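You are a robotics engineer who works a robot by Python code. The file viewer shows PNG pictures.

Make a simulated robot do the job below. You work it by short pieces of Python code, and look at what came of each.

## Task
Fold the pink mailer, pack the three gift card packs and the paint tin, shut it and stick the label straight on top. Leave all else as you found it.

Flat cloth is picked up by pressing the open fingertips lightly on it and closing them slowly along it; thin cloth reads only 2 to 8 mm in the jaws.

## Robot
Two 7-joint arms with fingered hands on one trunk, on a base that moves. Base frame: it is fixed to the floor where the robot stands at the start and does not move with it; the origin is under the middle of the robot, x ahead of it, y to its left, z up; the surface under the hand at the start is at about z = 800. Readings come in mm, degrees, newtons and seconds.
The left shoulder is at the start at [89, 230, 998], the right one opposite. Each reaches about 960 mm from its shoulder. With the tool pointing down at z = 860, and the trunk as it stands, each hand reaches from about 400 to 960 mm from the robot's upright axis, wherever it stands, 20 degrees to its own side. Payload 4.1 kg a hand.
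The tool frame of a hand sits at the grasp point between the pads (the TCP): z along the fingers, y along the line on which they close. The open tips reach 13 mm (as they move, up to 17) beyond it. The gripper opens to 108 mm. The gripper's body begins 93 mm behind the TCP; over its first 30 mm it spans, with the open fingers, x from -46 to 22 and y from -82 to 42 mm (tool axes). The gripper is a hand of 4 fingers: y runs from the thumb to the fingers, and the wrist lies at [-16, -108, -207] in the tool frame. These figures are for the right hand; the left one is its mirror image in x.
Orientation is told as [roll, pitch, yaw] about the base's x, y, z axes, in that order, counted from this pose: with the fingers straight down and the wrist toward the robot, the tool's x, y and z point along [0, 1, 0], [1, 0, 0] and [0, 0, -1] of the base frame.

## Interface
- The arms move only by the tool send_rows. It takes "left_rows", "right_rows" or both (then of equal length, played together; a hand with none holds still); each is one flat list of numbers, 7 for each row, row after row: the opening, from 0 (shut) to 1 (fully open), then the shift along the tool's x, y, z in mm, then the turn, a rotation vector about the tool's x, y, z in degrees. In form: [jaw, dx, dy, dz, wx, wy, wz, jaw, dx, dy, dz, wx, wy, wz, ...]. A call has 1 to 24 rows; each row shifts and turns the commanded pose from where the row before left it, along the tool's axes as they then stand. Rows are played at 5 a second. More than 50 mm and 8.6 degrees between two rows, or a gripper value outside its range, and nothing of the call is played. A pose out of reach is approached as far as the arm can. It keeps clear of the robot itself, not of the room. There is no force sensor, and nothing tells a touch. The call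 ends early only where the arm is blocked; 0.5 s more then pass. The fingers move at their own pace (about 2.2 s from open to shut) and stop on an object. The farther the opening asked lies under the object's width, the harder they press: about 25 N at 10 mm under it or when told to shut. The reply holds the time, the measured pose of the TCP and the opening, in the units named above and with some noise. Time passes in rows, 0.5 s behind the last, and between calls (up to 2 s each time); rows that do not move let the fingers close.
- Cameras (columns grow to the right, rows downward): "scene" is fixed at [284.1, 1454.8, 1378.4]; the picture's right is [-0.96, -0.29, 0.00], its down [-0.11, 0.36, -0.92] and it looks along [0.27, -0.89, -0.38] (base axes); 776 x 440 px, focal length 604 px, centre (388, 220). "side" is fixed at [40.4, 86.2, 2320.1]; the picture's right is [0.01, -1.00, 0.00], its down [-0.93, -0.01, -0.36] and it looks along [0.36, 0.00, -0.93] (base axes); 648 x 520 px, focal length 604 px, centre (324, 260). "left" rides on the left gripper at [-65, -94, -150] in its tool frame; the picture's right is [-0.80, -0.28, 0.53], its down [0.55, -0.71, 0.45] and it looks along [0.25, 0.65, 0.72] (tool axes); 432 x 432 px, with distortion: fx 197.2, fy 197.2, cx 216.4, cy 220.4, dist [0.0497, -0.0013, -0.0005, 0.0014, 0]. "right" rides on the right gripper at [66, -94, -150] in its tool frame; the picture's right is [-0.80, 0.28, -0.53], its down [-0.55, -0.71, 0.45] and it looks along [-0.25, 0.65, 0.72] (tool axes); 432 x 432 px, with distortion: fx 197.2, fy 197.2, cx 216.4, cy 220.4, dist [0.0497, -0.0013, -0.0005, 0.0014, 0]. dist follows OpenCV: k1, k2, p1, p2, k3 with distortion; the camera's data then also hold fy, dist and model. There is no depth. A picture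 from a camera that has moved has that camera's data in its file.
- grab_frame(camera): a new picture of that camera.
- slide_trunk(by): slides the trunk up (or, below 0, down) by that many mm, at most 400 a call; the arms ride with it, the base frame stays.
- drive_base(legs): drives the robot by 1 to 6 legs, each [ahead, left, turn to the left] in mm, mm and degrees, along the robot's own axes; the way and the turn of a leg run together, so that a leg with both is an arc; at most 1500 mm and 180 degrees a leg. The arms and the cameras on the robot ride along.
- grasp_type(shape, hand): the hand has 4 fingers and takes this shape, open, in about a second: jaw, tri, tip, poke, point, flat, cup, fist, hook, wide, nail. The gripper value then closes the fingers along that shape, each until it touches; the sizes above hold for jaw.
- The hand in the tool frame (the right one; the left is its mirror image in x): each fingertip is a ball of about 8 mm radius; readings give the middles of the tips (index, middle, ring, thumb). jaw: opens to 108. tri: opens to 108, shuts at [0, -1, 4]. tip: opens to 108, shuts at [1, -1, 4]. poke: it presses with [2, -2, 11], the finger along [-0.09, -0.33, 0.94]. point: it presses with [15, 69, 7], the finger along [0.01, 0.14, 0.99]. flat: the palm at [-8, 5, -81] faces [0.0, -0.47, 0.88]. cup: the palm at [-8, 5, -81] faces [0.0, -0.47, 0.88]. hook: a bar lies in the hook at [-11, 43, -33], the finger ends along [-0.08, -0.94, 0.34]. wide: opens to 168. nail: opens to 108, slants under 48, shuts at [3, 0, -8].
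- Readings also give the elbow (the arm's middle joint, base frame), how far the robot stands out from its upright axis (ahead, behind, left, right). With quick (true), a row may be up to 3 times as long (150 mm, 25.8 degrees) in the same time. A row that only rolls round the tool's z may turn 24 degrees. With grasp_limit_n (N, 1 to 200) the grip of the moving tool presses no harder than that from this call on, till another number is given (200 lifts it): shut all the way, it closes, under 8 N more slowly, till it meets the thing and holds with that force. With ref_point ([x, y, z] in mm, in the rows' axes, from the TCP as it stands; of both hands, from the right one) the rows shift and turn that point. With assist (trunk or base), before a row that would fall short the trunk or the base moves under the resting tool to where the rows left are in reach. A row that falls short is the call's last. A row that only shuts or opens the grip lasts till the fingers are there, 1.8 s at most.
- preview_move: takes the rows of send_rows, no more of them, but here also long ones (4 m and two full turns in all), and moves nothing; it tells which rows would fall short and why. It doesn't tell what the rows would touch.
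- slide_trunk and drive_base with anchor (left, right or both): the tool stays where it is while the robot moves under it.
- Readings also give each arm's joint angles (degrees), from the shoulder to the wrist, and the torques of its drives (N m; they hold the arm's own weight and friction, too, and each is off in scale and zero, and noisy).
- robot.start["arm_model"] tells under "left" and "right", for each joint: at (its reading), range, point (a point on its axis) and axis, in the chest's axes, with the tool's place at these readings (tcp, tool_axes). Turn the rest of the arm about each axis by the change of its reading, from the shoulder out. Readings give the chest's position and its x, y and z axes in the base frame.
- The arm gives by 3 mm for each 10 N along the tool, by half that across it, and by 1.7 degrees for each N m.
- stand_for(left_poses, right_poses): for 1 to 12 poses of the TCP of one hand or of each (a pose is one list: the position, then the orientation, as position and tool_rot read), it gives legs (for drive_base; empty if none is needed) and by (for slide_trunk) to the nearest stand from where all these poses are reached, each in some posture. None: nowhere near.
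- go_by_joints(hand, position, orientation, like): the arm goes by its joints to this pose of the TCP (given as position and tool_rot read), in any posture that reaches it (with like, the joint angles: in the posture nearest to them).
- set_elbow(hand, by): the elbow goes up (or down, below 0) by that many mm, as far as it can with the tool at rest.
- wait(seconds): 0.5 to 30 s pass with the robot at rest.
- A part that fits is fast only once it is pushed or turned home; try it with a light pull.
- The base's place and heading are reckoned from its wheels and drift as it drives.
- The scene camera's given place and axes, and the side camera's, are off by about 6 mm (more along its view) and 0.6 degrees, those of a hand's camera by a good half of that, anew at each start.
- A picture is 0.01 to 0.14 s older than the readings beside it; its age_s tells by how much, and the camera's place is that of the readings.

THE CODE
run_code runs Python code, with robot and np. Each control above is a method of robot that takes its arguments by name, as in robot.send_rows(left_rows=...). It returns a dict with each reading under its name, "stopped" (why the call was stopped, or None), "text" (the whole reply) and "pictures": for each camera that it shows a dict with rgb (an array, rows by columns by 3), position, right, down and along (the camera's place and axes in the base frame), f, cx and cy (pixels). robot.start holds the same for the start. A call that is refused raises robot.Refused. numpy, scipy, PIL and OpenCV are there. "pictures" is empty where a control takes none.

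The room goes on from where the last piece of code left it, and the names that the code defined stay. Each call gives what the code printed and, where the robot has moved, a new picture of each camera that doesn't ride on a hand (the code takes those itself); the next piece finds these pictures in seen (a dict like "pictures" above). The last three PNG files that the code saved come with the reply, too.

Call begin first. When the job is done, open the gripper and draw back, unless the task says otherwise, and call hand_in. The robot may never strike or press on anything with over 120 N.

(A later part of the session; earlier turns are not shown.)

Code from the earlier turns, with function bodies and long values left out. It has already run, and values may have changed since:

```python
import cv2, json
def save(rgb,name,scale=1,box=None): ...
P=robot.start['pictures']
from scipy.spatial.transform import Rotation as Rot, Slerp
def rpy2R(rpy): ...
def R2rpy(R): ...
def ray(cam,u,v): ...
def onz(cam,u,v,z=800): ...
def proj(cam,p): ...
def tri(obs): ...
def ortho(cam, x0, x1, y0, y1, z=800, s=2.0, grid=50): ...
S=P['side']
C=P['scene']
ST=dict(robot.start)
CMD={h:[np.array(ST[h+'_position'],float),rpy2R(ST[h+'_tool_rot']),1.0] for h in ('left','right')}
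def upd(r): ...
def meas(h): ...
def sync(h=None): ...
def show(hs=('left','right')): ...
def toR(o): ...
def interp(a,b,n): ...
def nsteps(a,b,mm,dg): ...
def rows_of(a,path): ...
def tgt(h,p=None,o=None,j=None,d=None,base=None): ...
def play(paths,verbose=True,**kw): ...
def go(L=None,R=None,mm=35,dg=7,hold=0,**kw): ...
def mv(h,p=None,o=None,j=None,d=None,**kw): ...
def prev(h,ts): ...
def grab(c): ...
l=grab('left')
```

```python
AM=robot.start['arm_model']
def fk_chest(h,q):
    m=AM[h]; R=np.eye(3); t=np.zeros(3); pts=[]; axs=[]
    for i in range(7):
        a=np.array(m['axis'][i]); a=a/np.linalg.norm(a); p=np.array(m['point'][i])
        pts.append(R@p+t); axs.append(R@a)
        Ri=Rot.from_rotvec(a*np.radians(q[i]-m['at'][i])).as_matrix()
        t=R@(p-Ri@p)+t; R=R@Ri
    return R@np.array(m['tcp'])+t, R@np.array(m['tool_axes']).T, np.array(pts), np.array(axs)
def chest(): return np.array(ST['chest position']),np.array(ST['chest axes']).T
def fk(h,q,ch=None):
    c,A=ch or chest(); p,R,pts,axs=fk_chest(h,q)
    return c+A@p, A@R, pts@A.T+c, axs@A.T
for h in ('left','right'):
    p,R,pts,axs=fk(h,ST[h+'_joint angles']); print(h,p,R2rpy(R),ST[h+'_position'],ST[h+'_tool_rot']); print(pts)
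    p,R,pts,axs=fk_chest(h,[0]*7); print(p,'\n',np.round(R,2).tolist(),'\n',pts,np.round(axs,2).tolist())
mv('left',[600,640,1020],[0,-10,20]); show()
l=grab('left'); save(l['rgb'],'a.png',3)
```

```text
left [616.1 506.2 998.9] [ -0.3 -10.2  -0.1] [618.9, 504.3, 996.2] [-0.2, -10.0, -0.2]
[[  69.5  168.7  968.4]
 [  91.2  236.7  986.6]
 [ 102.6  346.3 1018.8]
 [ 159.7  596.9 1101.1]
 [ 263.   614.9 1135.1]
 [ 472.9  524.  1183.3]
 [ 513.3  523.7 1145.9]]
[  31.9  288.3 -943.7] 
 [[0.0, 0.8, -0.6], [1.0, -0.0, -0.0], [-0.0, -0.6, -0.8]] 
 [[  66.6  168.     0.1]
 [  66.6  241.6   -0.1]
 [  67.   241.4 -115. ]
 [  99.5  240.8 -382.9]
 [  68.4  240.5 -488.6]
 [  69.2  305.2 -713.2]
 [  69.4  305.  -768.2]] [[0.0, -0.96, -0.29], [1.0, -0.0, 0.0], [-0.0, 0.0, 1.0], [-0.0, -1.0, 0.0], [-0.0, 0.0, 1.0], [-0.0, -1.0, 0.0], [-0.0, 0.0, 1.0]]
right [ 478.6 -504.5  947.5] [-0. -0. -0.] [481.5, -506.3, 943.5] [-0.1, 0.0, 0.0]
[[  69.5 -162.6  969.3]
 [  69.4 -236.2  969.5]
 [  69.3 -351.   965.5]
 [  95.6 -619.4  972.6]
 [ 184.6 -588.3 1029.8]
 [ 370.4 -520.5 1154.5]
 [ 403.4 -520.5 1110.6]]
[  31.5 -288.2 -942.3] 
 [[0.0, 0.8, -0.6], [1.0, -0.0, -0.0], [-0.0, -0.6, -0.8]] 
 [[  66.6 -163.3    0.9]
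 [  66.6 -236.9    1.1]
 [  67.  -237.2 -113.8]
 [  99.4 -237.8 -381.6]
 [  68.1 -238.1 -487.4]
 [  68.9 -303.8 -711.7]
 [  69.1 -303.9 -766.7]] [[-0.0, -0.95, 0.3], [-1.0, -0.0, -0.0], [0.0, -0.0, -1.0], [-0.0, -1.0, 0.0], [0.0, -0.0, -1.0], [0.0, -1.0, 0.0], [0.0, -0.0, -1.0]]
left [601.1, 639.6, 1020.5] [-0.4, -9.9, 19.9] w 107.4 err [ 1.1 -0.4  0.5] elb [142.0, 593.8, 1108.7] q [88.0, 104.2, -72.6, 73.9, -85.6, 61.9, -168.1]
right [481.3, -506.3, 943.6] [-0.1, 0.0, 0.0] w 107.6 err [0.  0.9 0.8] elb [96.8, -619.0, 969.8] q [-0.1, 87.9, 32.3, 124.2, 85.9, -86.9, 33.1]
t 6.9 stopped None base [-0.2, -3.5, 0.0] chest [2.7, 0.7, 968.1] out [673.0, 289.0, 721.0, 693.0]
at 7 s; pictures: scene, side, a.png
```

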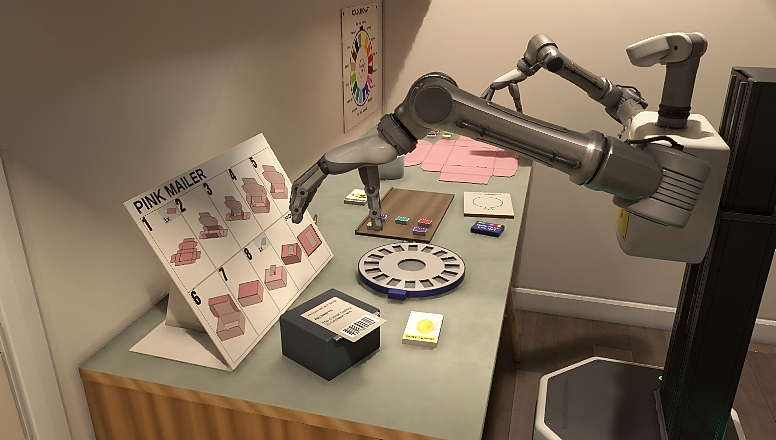

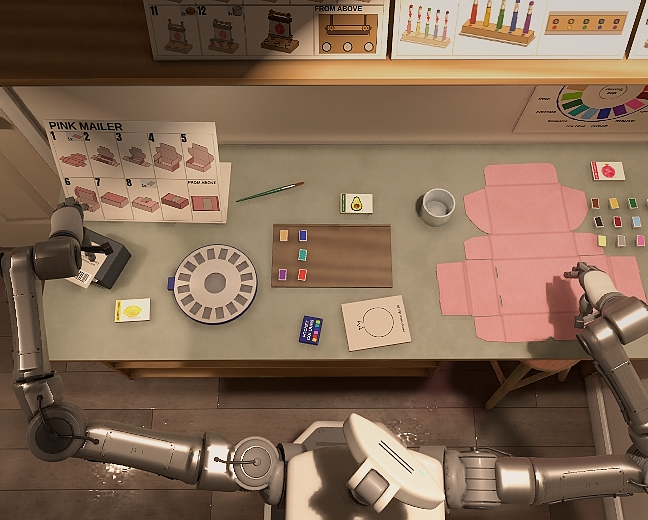

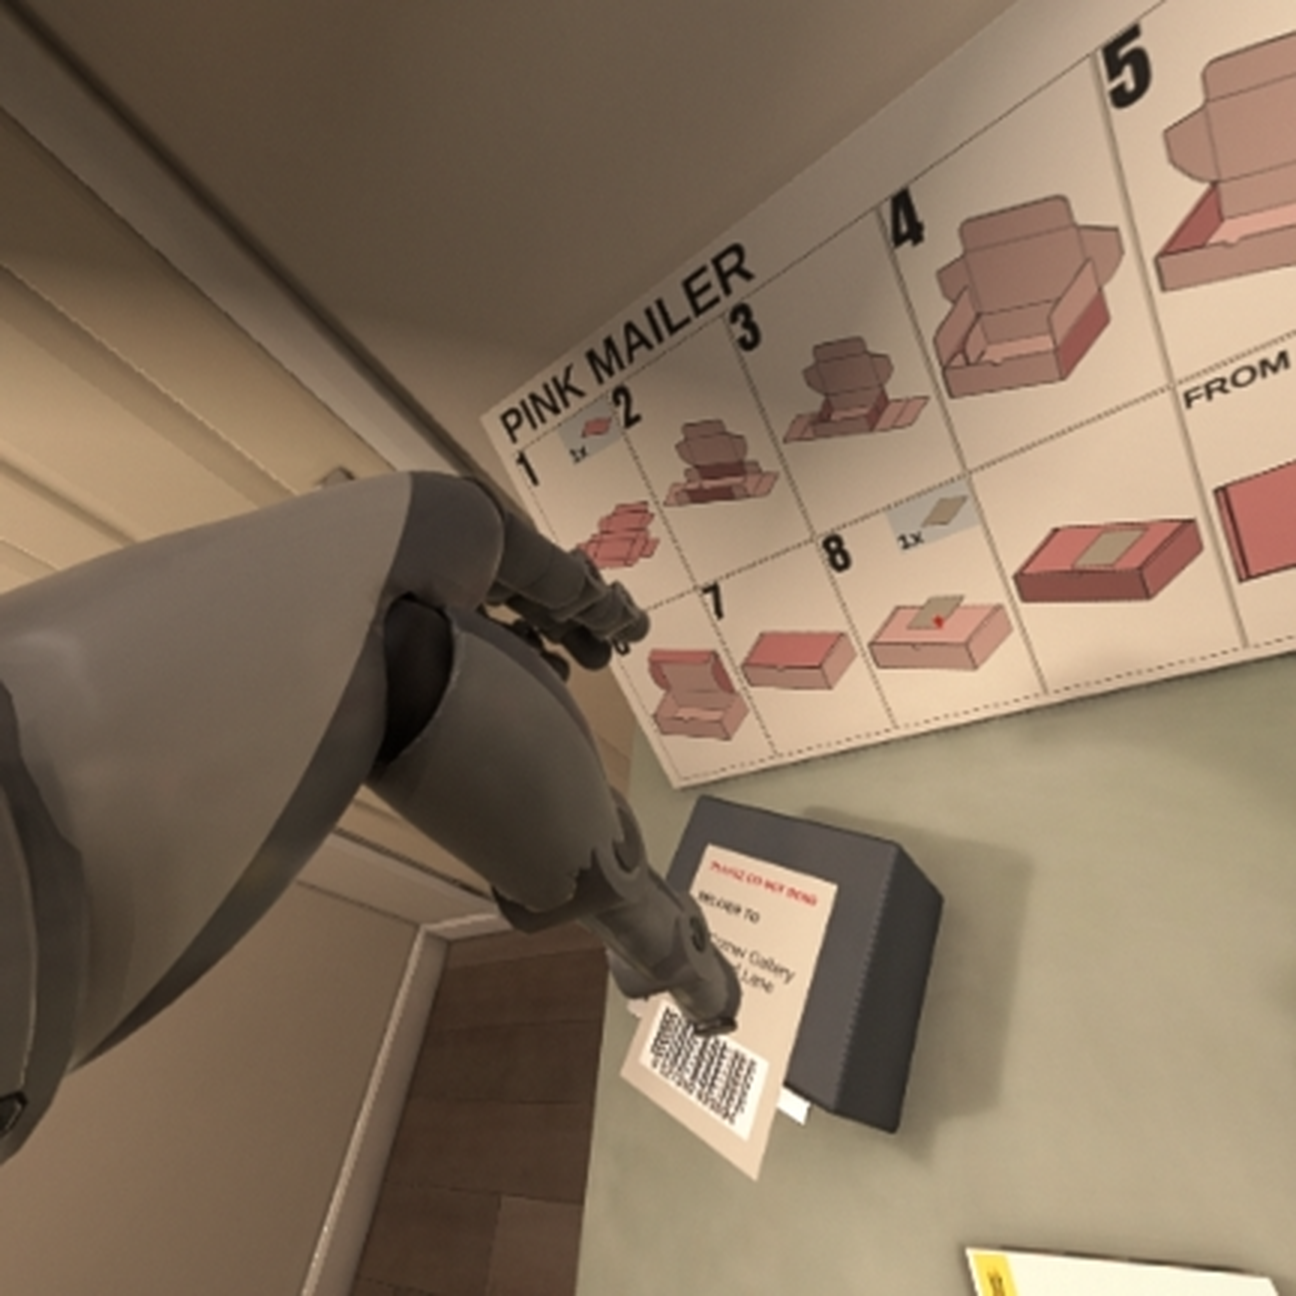

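```python
mv('left',[520,330,1060],[0,0,0]); show()
from scipy.optimize import least_squares
def ik(h,p,R,q0,ch=None,wq=0.02,elb=None,we=0.02):
    lo=np.array(AM[h]['range'])[:,0]+3; hi=np.array(AM[h]['range'])[:,1]-3
    q0=np.clip(np.array(q0,float),lo+.1,hi-.1)
    def f(q):
        pp,RR,pts,_=fk(h,q,ch)
        e=[pp-p,300*Rot.from_matrix(RR@R.T).as_rotvec(),wq*(q-q0)]
        if elb is not None: e.append(we*(pts[3]-elb))
        return np.concatenate(e)
    s=least_squares(f,q0,bounds=(lo,hi))
    pp,RR,pts,_=fk(h,s.x,ch)
    return s.x,np.linalg.norm(s.fun[:6]),pts
def chest_at(x,y,hd,z): return np.array([x+3,y,z]),Rot.from_euler('z',hd,degrees=True).as_matrix()
for z in (1100,1200,1300):
  ch=chest_at(0,-400,0,z); print('z',z)
  for h,p,o in [('right',[560,-480,810],[0,0,0]),('right',[420,-480,810],[0,0,0]),('right',[560,-740,810],[0,0,0]),('right',[560,-600,870],[0,0,90]),('right',[900,-480,810],[0,0,0]),('left',[560,-480,810],[0,0,0]),('left',[560,-350,870],[0,0,-90]),('left',[560,-220,810],[0,0,0])]:
    sg=1 if h=='left' else -1
    q,e,pts=ik(h,np.array(p,float),rpy2R(o),[10,40,20,110,60,-70,20],ch,elb=ch[0]+[100,sg*400,-300])
    print(h,p,o,q,round(e,1),pts[3])
```

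```text
left [518.2, 329.8, 1057.6] [-0.1, 0.1, 0.2] w 107.4 err [-1.8 -0.2 -2.4] elb [201.3, 571.4, 1132.3] q [99.9, 94.2, -61.7, 105.1, -83.6, 86.0, -142.9]
right [481.1, -509.8, 942.0] [0.0, 0.0, 0.0] w 107.6 err [-0.2 -2.6 -0.8] elb [96.8, -619.0, 969.8] q [-0.2, 87.7, 32.3, 124.3, 85.8, -86.9, 33.1]
t 9.4 stopped None base [-0.2, -3.5, 0.0] chest [2.6, -0.7, 968.8] out [600.0, 289.0, 648.0, 695.0]
z 1100
right [560, -480, 810] [0, 0, 0] [  31.    15.8  -38.7  123.7    5.7 -110.3   51. ] 0.1 [ 299.6 -702.3  795.4]
right [420, -480, 810] [0, 0, 0] [   3.6  -18.1  -34.6  137.2  -35.1 -112.     9.4] 0.4 [ 116.9 -501.3  744.7]
right [560, -740, 810] [0, 0, 0] [ 15.2  31.3  -4.3 127.8  25.2 -99.9  25.6] 0.1 [ 203.9 -827.9  794.6]
right [560, -600, 870] [0, 0, 90] [  35.7   30.    -3.7  114.4   81.5 -112.   -33.2] 0.1 [ 326.7 -799.9  858.4]
right [900, -480, 810] [0, 0, 0] [ 75.7  10.1 -52.6  29.7  42.5 -55.5  37.5] 0.7 [ 460.9 -585.6 1025.7]
left [560, -480, 810] [0, 0, 0] [  39.8   -1.5  -48.6  105.6   -2.3 -110.6   58.8] 0.1 [ 327.8 -222.8  815. ]
left [560, -350, 870] [0, 0, -90] [  42.7   19.4  -18.9  114.    70.7 -105.2  -22.2] 0.1 [366.9 -78.9 858.2]
left [560, -220, 810] [0, 0, 0] [  24.8   23.7  -28.   129.    11.8 -107.3   43.3] 0.1 [265.3 -33.3 790.4]
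z 1200
right [560, -480, 810] [0, 0, 0] [ 22.4  17.2 -43.7 115.5  -0.5 -94.7  52.3] 0.1 [ 246.1 -718.8  867.3]
right [420, -480, 810] [0, 0, 0] [  11.6   21.4  -57.4  134.2  -12.  -104.    59.6] 0.1 [ 169.1 -749.4  846.9]
right [560, -740, 810] [0, 0, 0] [  7.1  29.4  -9.7 119.8  18.7 -83.8  23.9] 0.0 [ 150.6 -818.9  872.2]
right [560, -600, 870] [0, 0, 90] [  27.7   28.1   -8.7  110.2   73.  -104.3  -44.1] 0.1 [ 283.2 -796.1  919.8]
right [900, -480, 810] [0, 0, 0] [  78.3    6.9 -105.    20.9   85.8  -34.5   45.2] 11.8 [ 453.  -562.9 1109.9]
left [560, -480, 810] [0, 0, 0] [ 32.    0.6 -53.8  98.2  -6.5 -97.   61.8] 0.1 [ 288.8 -200.5  882.6]
left [560, -350, 870] [0, 0, -90] [ 34.4  19.  -24.4 109.6  63.5 -96.9 -31.8] 0.1 [323.2 -72.7 917.6]
left [560, -220, 810] [0, 0, 0] [ 15.9  24.1 -33.  120.6   5.  -90.9  43.5] 0.1 [207.2 -25.2 865.4]
z 1300
right [560, -480, 810] [0, 0, 0] [ 17.5  17.9 -48.1 103.5  -5.1 -79.   56.2] 0.1 [ 212.5 -725.8  954.3]
right [420, -480, 810] [0, 0, 0] [  6.6  24.8 -61.  120.9 -16.1 -86.3  65.8] 0.0 [ 132.4 -771.8  946.7]
right [560, -740, 810] [0, 0, 0] [  2.9  28.9 -15.9 108.   14.2 -67.1  25.1] 0.0 [ 121.5 -814.3  964.3]
right [560, -600, 870] [0, 0, 90] [ 22.5  26.8 -14.3 101.8  67.2 -94.5 -54.7] 0.1 [ 252.3 -790.9  997.3]
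right [900, -480, 810] [0, 0, 0] [  72.3    4.5 -123.8   20.8   88.3  -22.8   58.7] 41.9 [ 435.7 -565.9 1161.5]
left [560, -480, 810] [0, 0, 0] [ 27.3   1.6 -58.   86.5  -9.9 -82.6  66.6] 0.1 [ 261.4 -190.3  965.3]
left [560, -350, 870] [0, 0, -90] [ 28.9  18.5 -29.6 101.1  58.9 -86.6 -41.2] 0.1 [290.3 -71.4 993.2]
left [560, -220, 810] [0, 0, 0] [ 11.1  24.4 -37.9 108.4  -0.1 -74.6  46.8] 0.0 [173.3 -22.3 955.1]
at 9 s; pictures: scene, side
```

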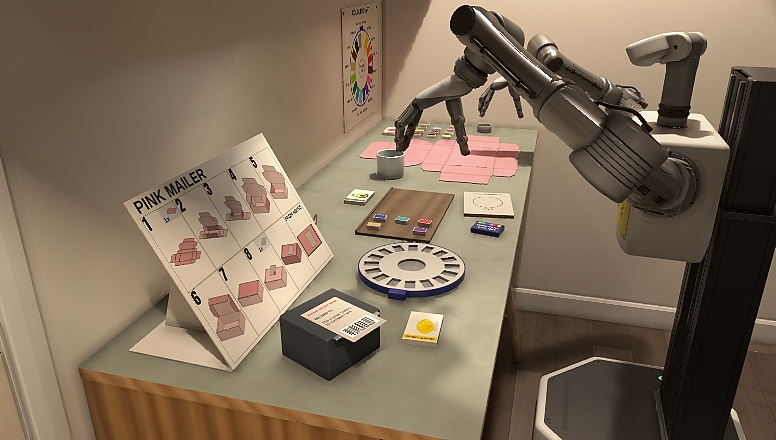

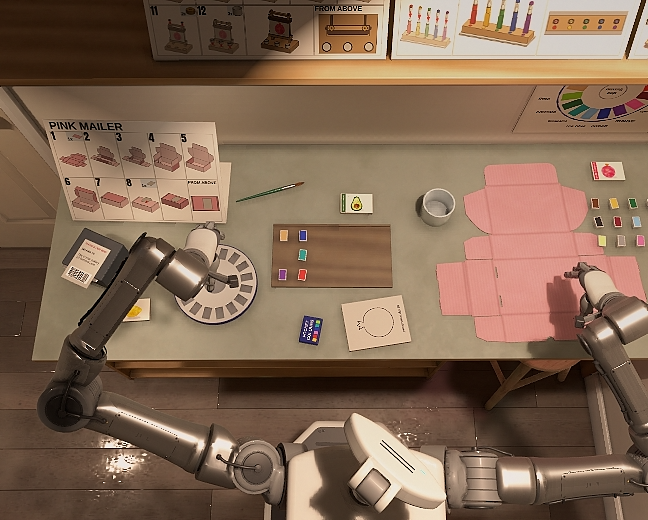

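```python
r=upd(robot.slide_trunk(by=300)); sync(); show()
for h,sg in (('left',1),('right',-1)):
    p=np.array([480,sg*260,1120.]); 
    q,e,pts=ik(h,p,rpy2R([0,-20,0]),[10,30,0,110,20,-70,20],elb=chest()[0]+[150,sg*380,-300]); print(q,e,pts[3])
    r=upd(robot.go_by_joints(hand=h,position=p.tolist(),orientation=[0,-20,0],like=q.tolist())); sync(h); show()
```

```text
left [519.6, 329.8, 1355.7] [0.0, 0.0, 0.0] w 107.4 err [0. 0. 0.] elb [197.0, 568.8, 1434.9] q [101.7, 94.6, -64.0, 105.2, -83.2, 85.2, -143.3]
right [483.0, -507.2, 1242.2] [0.0, 0.0, 0.0] w 107.6 err [0. 0. 0.] elb [92.8, -624.5, 1270.6] q [-0.3, 87.9, 32.4, 124.2, 85.9, -86.9, 33.1]
t 13.7 stopped None base [-0.2, -3.5, 0.0] chest [2.7, -1.0, 1266.8] out [600.0, 289.0, 648.0, 694.0]
[  37.4  -20.    14.2  141.   -25.7 -112.   -23.3] 56.06704831082774 [295.4  90.8 987.7]
left [478.2, 259.4, 1119.0] [0.3, -20.0, -0.1] w 107.7 err [0. 0. 0.] elb [210.1, 510.6, 1496.9] q [-43.6, 135.2, 47.3, 143.5, -140.5, 57.6, -70.5]
right [482.8, -507.6, 1242.7] [0.0, 0.0, 0.0] w 107.6 err [-0.2 -0.4  0.5] elb [94.2, -626.2, 1272.7] q [-0.4, 87.7, 32.3, 124.4, 85.7, -86.7, 33.1]
t 18.7 stopped None base [-0.2, -3.5, 0.0] chest [3.4, -1.2, 1271.4] out [564.0, 289.0, 590.0, 695.0]
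[  37.1  -20.    15.   141.   -24.8 -112.   -23.5] 55.98612726335487 [294.5 -90.1 991.2]
left [480.0, 261.9, 1120.9] [0.3, -20.0, -0.1] w 107.7 err [1.8 2.5 1.9] elb [206.4, 514.8, 1495.3] q [-43.6, 135.1, 47.5, 143.4, -140.3, 57.6, -70.8]
right [481.0, -259.8, 1120.4] [-0.1, -20.0, 0.2] w 107.6 err [0. 0. 0.] elb [211.9, -510.2, 1497.4] q [-43.0, 135.5, 46.9, 143.3, -140.1, 57.2, -70.4]
t 24.2 stopped None base [-0.2, -3.5, 0.0] chest [4.0, -0.9, 1268.9] out [552.0, 289.0, 592.0, 590.0]
at 24 s; pictures: scene, side
```

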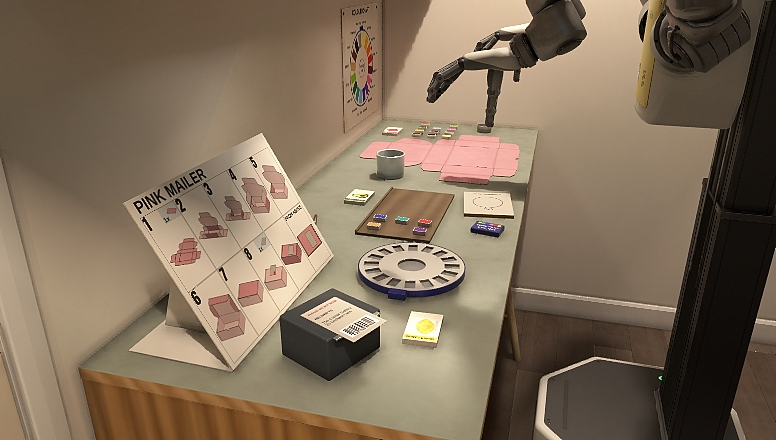

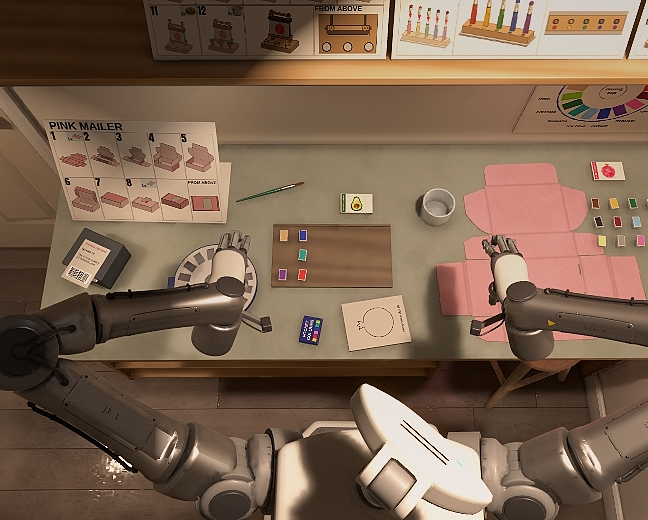

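```python
for h,sg in (('left',1),('right',-1)):
    p=np.array([590,sg*260,1000.]); 
    q,e,pts=ik(h,p,rpy2R([0,-20,0]),[10,30,0,110,20,-70,20],elb=chest()[0]+[150,sg*380,-300]); print(q,e,pts[3])
    if e<1:
        try:
            r=upd(robot.go_by_joints(hand=h,position=p.tolist(),orientation=[0,-20,0],like=q.tolist())); sync(h); show()
        except robot.Refused as ex: print('refused',ex)
```

```text
[ 12.9  25.4 -17.  131.6   2.4 -83.4  31.8] 0.015890537518550785 [190.1 390.9 934.8]
left [589.4, 260.7, 1000.5] [-0.2, -20.0, 0.1] w 107.7 err [0. 0. 0.] elb [203.9, 508.7, 1029.6] q [18.1, 48.9, -33.4, 133.0, 5.6, -77.0, 58.6]
right [481.0, -259.5, 1120.1] [0.0, -20.0, 0.1] w 107.6 err [ 0.   0.3 -0.3] elb [210.3, -512.3, 1498.6] q [-42.8, 135.5, 46.9, 143.3, -140.0, 57.2, -70.4]
t 28.3 stopped None base [-0.2, -3.5, 0.0] chest [3.4, -1.3, 1267.8] out [663.0, 289.0, 590.0, 590.0]
[ 12.9  25.8 -16.9 131.5   2.8 -83.1  32.2] 0.01612881449462102 [ 189.1 -392.2  936.5]
left [589.5, 260.7, 1000.4] [-0.2, -20.0, 0.1] w 107.7 err [ 0.1  0.  -0.1] elb [204.1, 508.3, 1028.4] q [18.0, 48.9, -33.3, 133.0, 5.5, -77.1, 58.5]
right [589.8, -260.0, 1000.4] [0.1, -19.9, -0.2] w 107.7 err [0. 0. 0.] elb [204.7, -508.6, 1026.8] q [18.0, 48.6, -33.3, 133.2, 5.4, -77.5, 58.4]
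t 31.9 stopped None base [-0.2, -3.5, 0.0] chest [3.9, -1.3, 1267.8] out [663.0, 289.0, 590.0, 589.0]
at 32 s; pictures: scene, side
```

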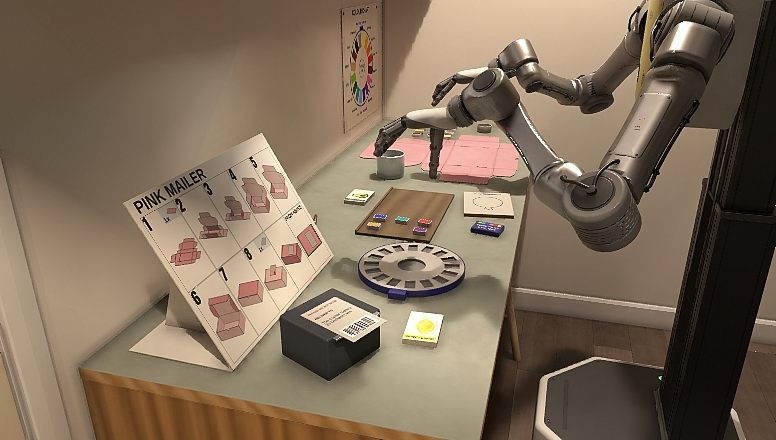

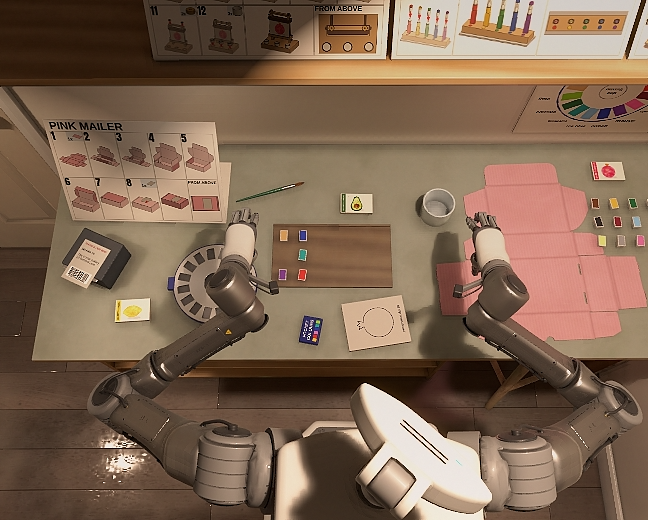

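```python
CAMT={'left':dict(p=[-65,-94,-150],r=[-0.80,-0.28,0.53],d=[0.55,-0.71,0.45],a=[0.25,0.65,0.72]),'right':dict(p=[66,-94,-150],r=[-0.80,0.28,-0.53],d=[-0.55,-0.71,0.45],a=[-0.25,0.65,0.72])}
def camat(h,p,R):
    c=CAMT[h]; return dict(position=np.array(p)+R@c['p'],right=R@c['r'],down=R@c['d'],along=R@c['a'],f=197.2,fy=197.2,cx=216.4,cy=220.4,dist=[0.0497,-0.0013,-0.0005,0.0014,0])
def tips(h):
    p,R=meas(h); return np.array(ST[h+'_fingertips'])@R.T+p
def chk(h,p,o,ch=None,q0=None):
    q,e,pts=ik(h,np.array(p,float),toR(o),ST[h+'_joint angles'] if q0 is None else q0,ch); return np.round(q),round(e,1),np.round(pts[3])
pr=np.array([690,-50,1060.])
for pl,ol in [([660,110,940],[0,-25,-20]),([680,100,950],[0,-30,-25])]:
    c=camat('left',pl,rpy2R(ol)); print(c['position'],proj(c,pr),np.linalg.norm(c['position']-pr),chk('left',pl,ol))
print(chk('right',pr,[0,-10,0]),chk('right',pr,[0,-20,-30]))
```

```text
[ 498.1   99.7 1036.2] [261.4  32.8] 244.53246175362557 (array([ 27.,  35., -45., 113.,   2., -55.,  49.]), np.float64(0.0), array([269., 427., 992.]))
[ 510.8  107.2 1032.9] [262.8  60.6] 239.92429817755328 (array([ 28.,  35., -45., 110.,   3., -45.,  46.]), np.float64(0.0), array([272., 427., 995.]))
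(array([ 51.,  22., -43., 108.,  14., -98.,  59.]), np.float64(0.0), array([ 399., -313., 1065.])) (array([  50.,    8.,  -44.,   95.,  -17., -112.,   72.]), np.float64(0.0), array([ 388., -222., 1038.]))
at 32 s; pictures: none, as the robot has not moved
```

```python
go(L=tgt('left',[700,90,950],[0,-35,-25]),R=tgt('right',[690,-50,1020],[0,0,0]))
r=upd(robot.grasp_type(shape='nail',hand='right')); print(r['text'])
ims=[]
for j in (1.0,0.6,0.42,0.25,0.0):
    mv('right',j=j,hold=3); print(j,ST['right_gripper_width'],ST['right_fingertips'])
    l=grab('left'); ims.append(l['rgb'])
save(ims[2],'a.png',3)
uv=proj(l,CMD['right'][0]); print(uv)
u,v=int(uv[0]),int(uv[1])
save(np.vstack([np.hstack([i[max(0,v-90):v+50,u-70:u+70] for i in ims[:3]]),np.hstack([i[max(0,v-90):v+50,u-70:u+70] for i in ims[2:]])]),'b.png',4)
save(grab('right')['rgb'],'c.png',3)
```

```text
time: 35.4
left_position: [700.5, 90.1, 947.6]
left_tool_rot: [0.0, -34.9, -24.9]
left_gripper_width: 107.7
left_shape: jaw
left_fingertips: [[-9.1, 61.8, 3.4], [11.1, 62.0, 4.2], [28.1, 62.1, 0.2], [6.8, -61.1, 1.2]]
left_joint angles: [27.2, 32.8, -44.4, 104.7, -4.8, -38.6, 49.9]
left_joint torques: [20.41, 5.3, 8.18, 11.64, -1.82, 1.36, 0.21]
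left_elbow: [270.3, 414.8, 986.2]
right_position: [690.3, -49.8, 1017.0]
right_tool_rot: [-0.1, -0.4, -0.1]
right_gripper_width: 104.5
right_shape: nail
right_fingertips: [[0.2, 60.6, 2.8], [-9.6, -4.3, -48.3], [-27.2, -8.4, -54.8], [-7.1, -61.0, 1.9]]
right_joint angles: [51.6, 22.1, -43.9, 102.7, 22.3, -98.2, 59.6]
right_joint torques: [23.16, 3.8, 8.21, 3.42, -1.2, 0.33, -0.05]
right_elbow: [402.2, -313.1, 1070.7]
trunk travel left (down, up): [-775.0, 165.0]
robot x, y, heading: [-0.2, -3.5, 0.0]
stands out: [771.0, 289.0, 493.0, 384.0]
chest position: [3.8, -0.5, 1268.3]
chest axes: [[1.0, 0.0, -0.0042], [0.0, 1.0, -0.0005], [0.0042, 0.0005, 1.0]]
1.0 103.9 [[0.6, 60.4, 3.3], [-10.3, -3.6, -50.4], [-27.6, -8.1, -58.9], [-7.1, -61.0, 1.9]]
0.6 64.9 [[0.0, 39.5, 1.4], [-10.5, -4.6, -50.9], [-26.7, -8.0, -60.7], [-4.8, -39.8, -0.3]]
0.42 45.9 [[0.2, 29.5, -7.6], [-10.5, -4.6, -50.9], [-27.1, -7.8, -58.9], [-1.1, -31.5, -8.9]]
0.25 26.3 [[1.3, 20.8, -7.1], [-10.5, -4.6, -50.9], [-27.1, -7.8, -58.9], [0.0, -21.2, -8.7]]
0.0 0.0 [[4.0, 4.1, -7.7], [-8.6, -4.1, -60.0], [-27.1, -6.6, -68.0], [3.8, -4.7, -10.6]]
[290.6 101.9]
at 45 s; pictures: scene, side, a.png, b.png, c.png
```

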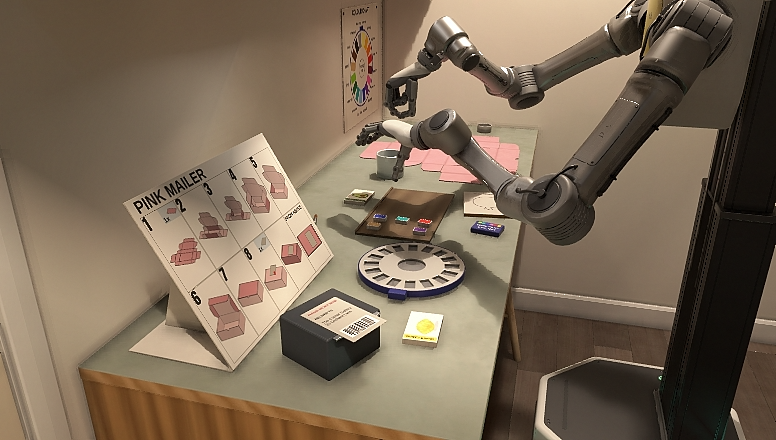

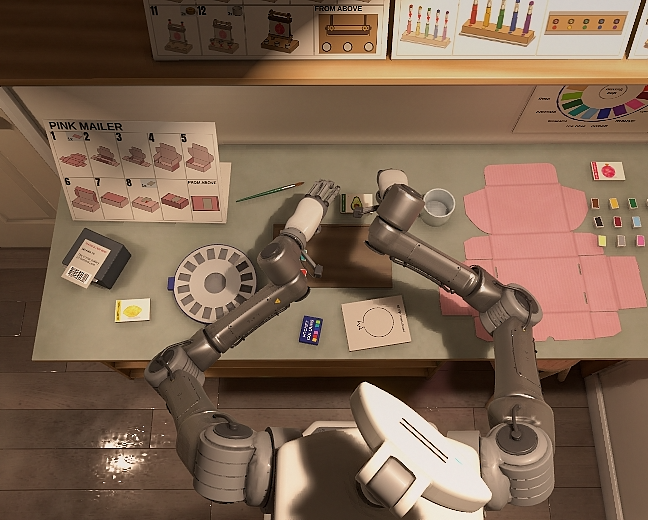

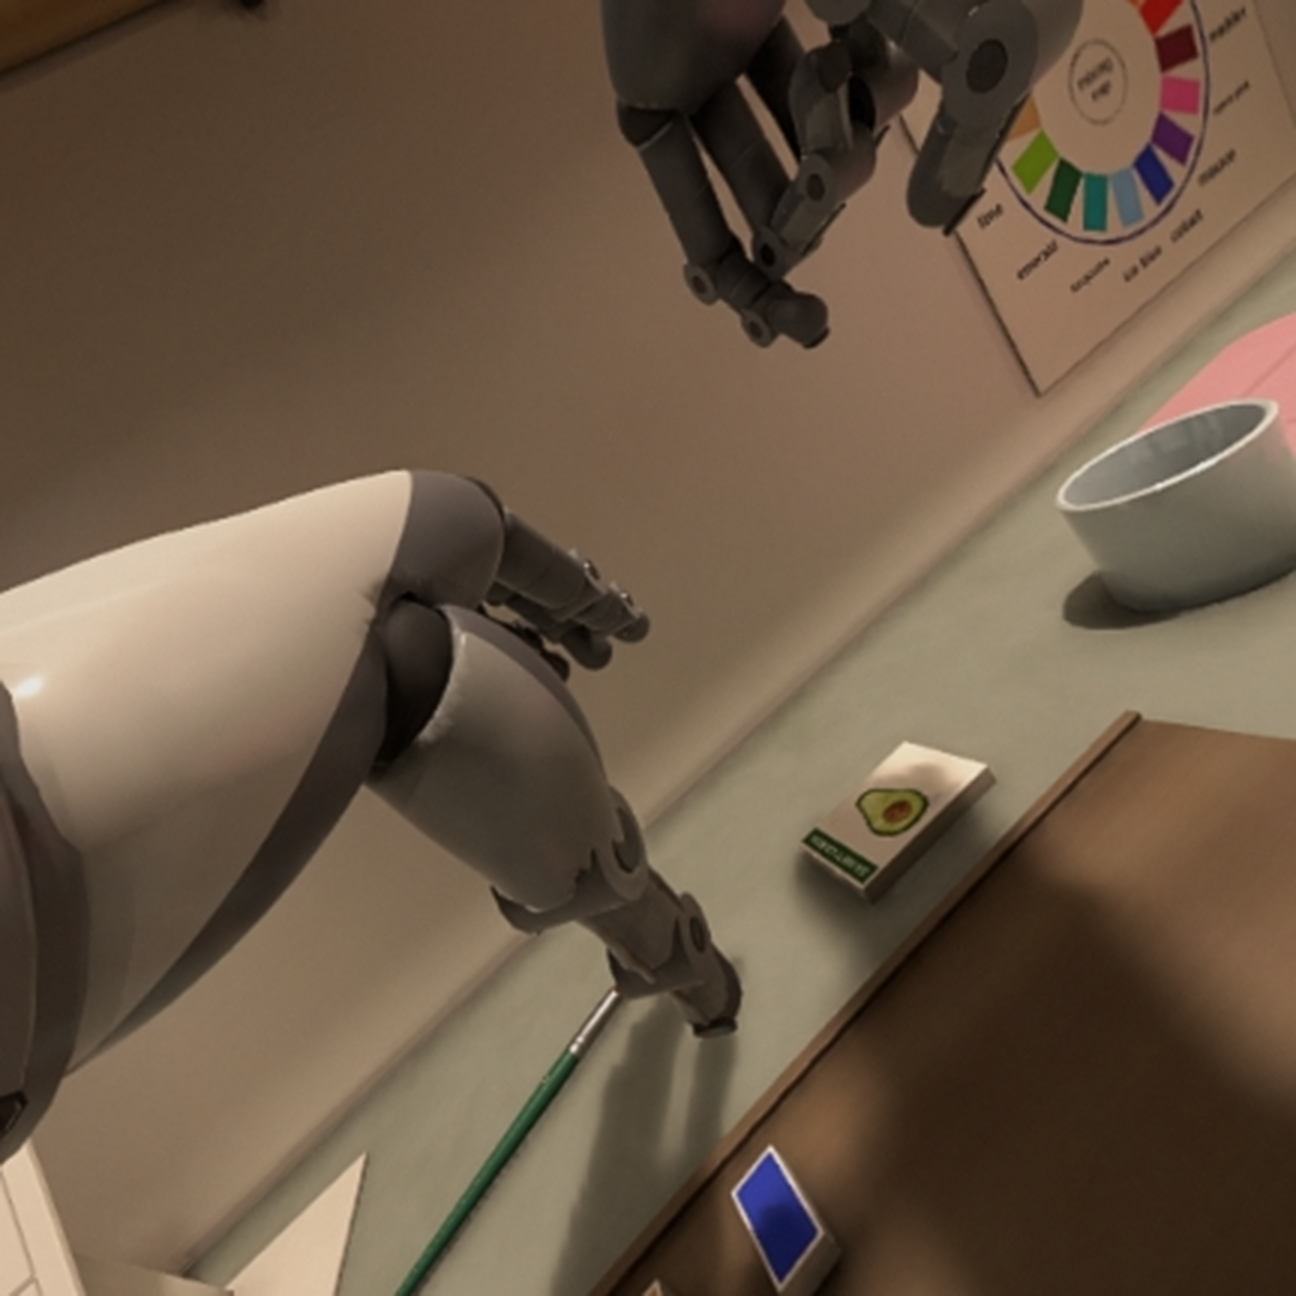

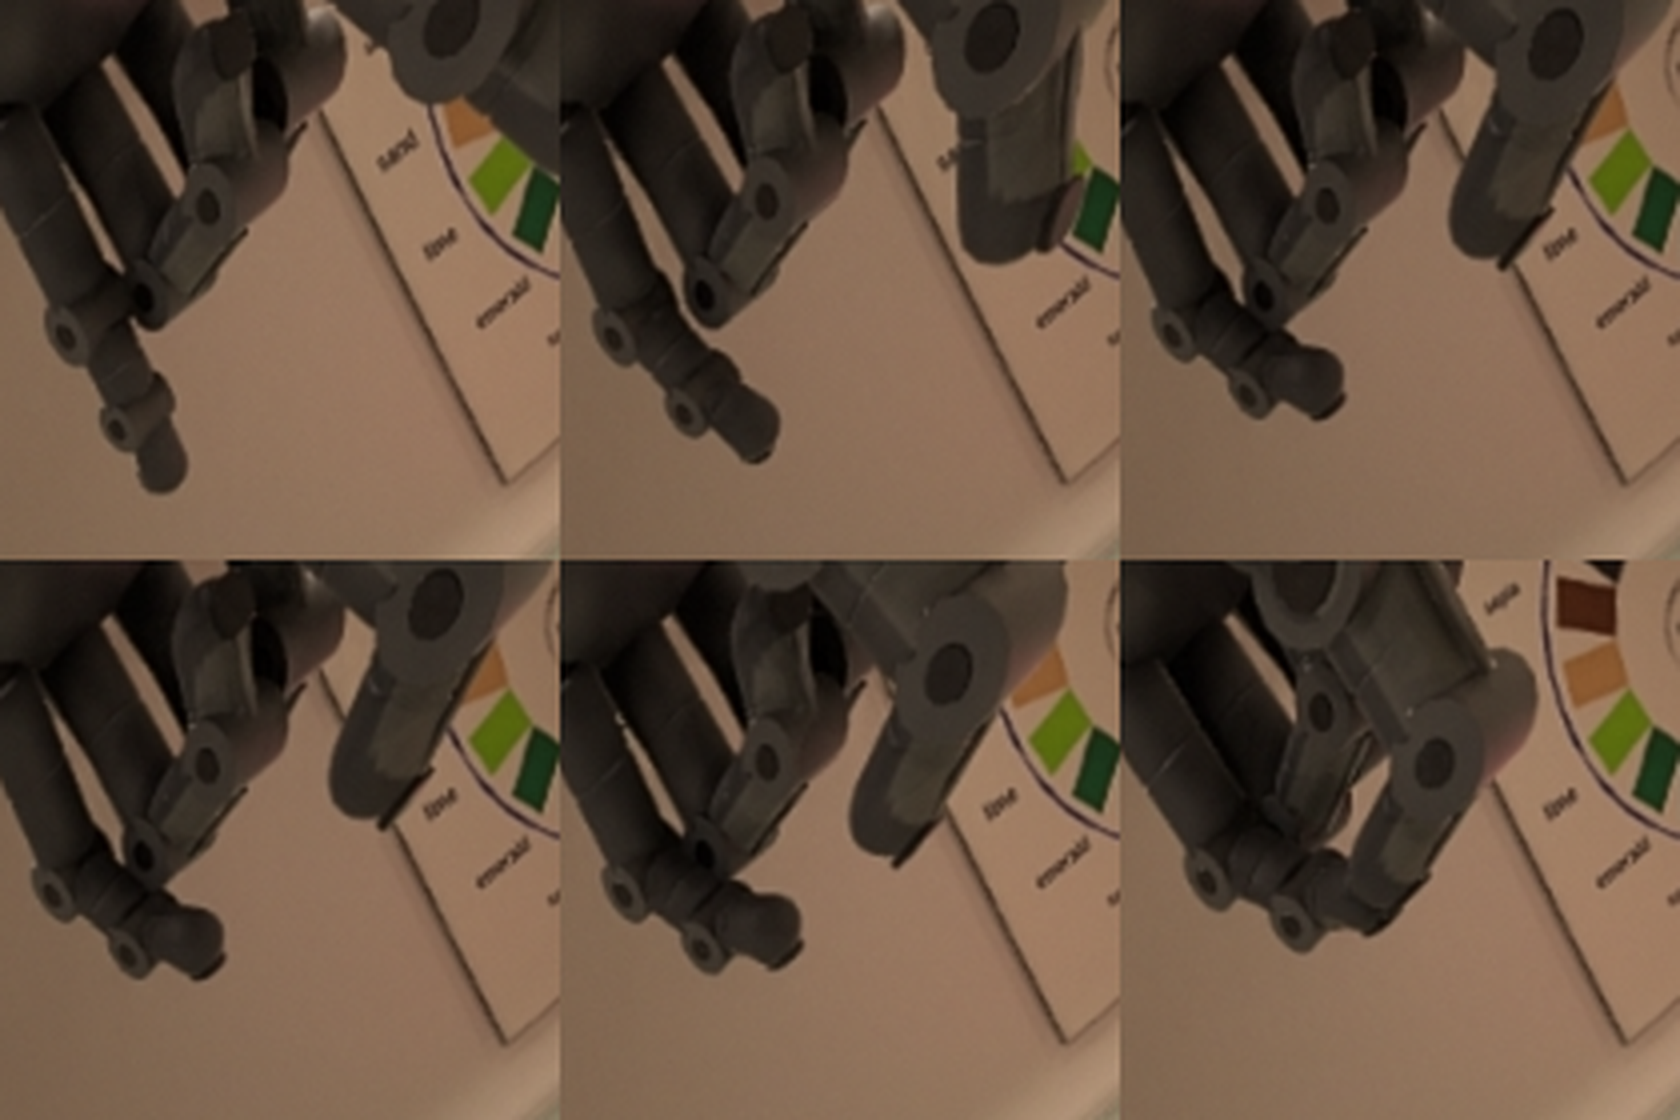

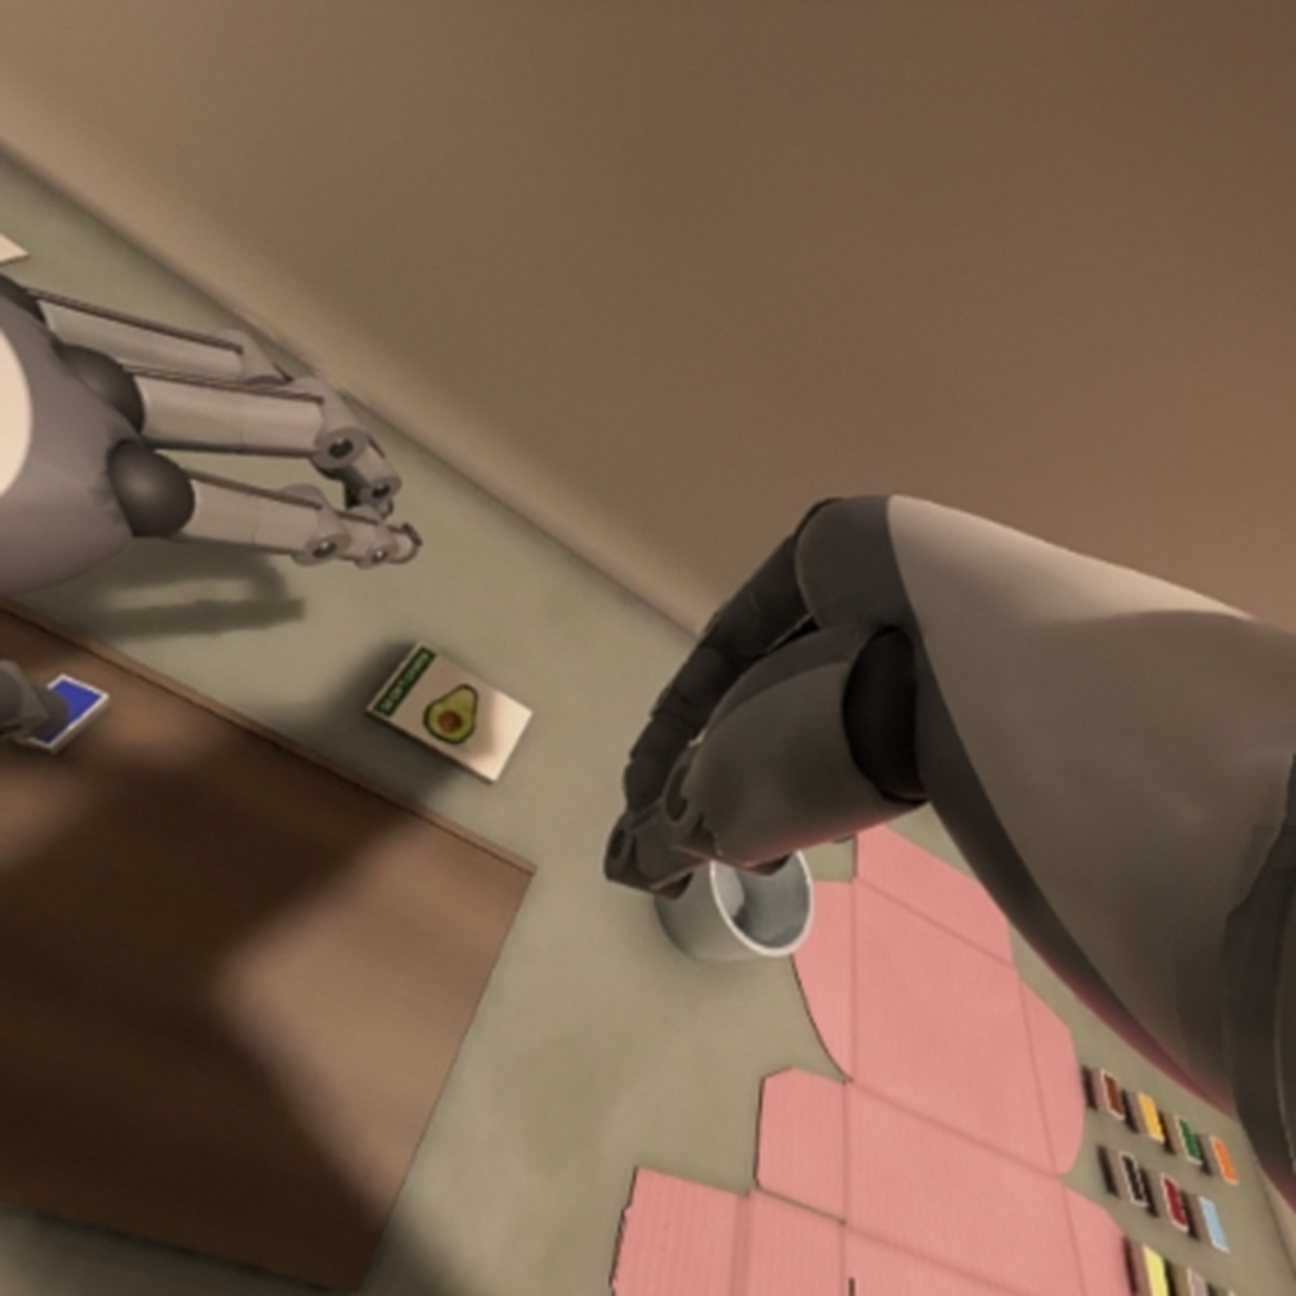

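```python
go(L=tgt('left',[760,110,940],[0,-35,-35]),R=tgt('right',[690,-70,1000],[0,0,0],j=1.0),hold=3)
ims=[]
for sh in ('poke','point','flat','hook','tip','fist'):
    r=upd(robot.grasp_type(shape=sh,hand='right'))
    for j in (1.0,0.0):
        mv('right',j=j,hold=5); print(sh,j,ST['right_gripper_width'],ST['right_fingertips'])
        l=grab('left'); im=l['rgb'][0:220,200:420].copy(); cv2.putText(im,sh+str(j),(5,210),0,0.5,(255,255,0),1); ims.append(im)
    mv('right',j=1.0,hold=4)
A=np.vstack([np.hstack(ims[i:i+4]) for i in (0,4,8)]).astype(float)
save(255*(A/255)**0.6,'a.png',2)
```

```text
poke 1.0 0.0 [[3.3, -1.4, 3.5], [-9.7, -4.6, -51.1], [-27.0, -7.0, -59.2], [6.0, -2.9, -44.4]]
poke 0.0 0.0 [[2.6, 1.5, 4.5], [-9.7, -4.6, -51.1], [-27.0, -7.0, -59.2], [6.0, -2.9, -44.4]]
point 1.0 0.0 [[14.8, 67.6, 0.8], [-10.5, -6.9, -59.8], [-26.8, -10.4, -68.7], [11.0, 34.2, -29.6]]
point 0.0 0.0 [[14.8, 67.6, 0.8], [-10.5, -6.9, -59.8], [-26.8, -10.4, -68.7], [11.0, 34.2, -29.6]]
flat 1.0 103.5 [[11.9, 104.1, -27.4], [-12.2, 114.9, -21.2], [-34.4, 105.5, -26.0], [13.6, 54.1, -29.8]]
flat 0.0 103.5 [[11.9, 104.1, -27.4], [-12.2, 114.9, -21.2], [-34.4, 105.5, -26.0], [13.6, 54.1, -29.8]]
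hook 1.0 39.7 [[8.9, 53.0, -12.5], [-10.7, 40.0, -11.3], [-31.1, 33.2, -17.3], [12.0, 45.8, -23.2]]
hook 0.0 13.7 [[9.3, 52.0, -16.9], [-11.3, -2.8, -72.5], [-29.1, -4.5, -80.7], [12.3, 44.1, -22.0]]
tip 1.0 99.6 [[0.1, 62.1, 3.5], [-10.6, -3.8, -50.3], [-26.9, -7.7, -59.5], [-7.1, -61.6, 1.5]]
tip 0.0 0.0 [[2.8, 2.9, 4.8], [-10.6, -3.8, -50.3], [-26.9, -7.7, -59.5], [0.0, -7.8, 3.3]]
fist 1.0 0.0 [[7.7, 16.0, -13.0], [-9.8, -7.5, -60.1], [-25.9, -9.4, -67.2], [7.8, 19.4, -25.7]]
fist 0.0 0.0 [[7.7, 16.0, -13.0], [-9.8, -7.5, -60.1], [-25.9, -9.4, -67.2], [7.8, 19.4, -25.7]]
at 110 s; pictures: scene, side, a.png
```

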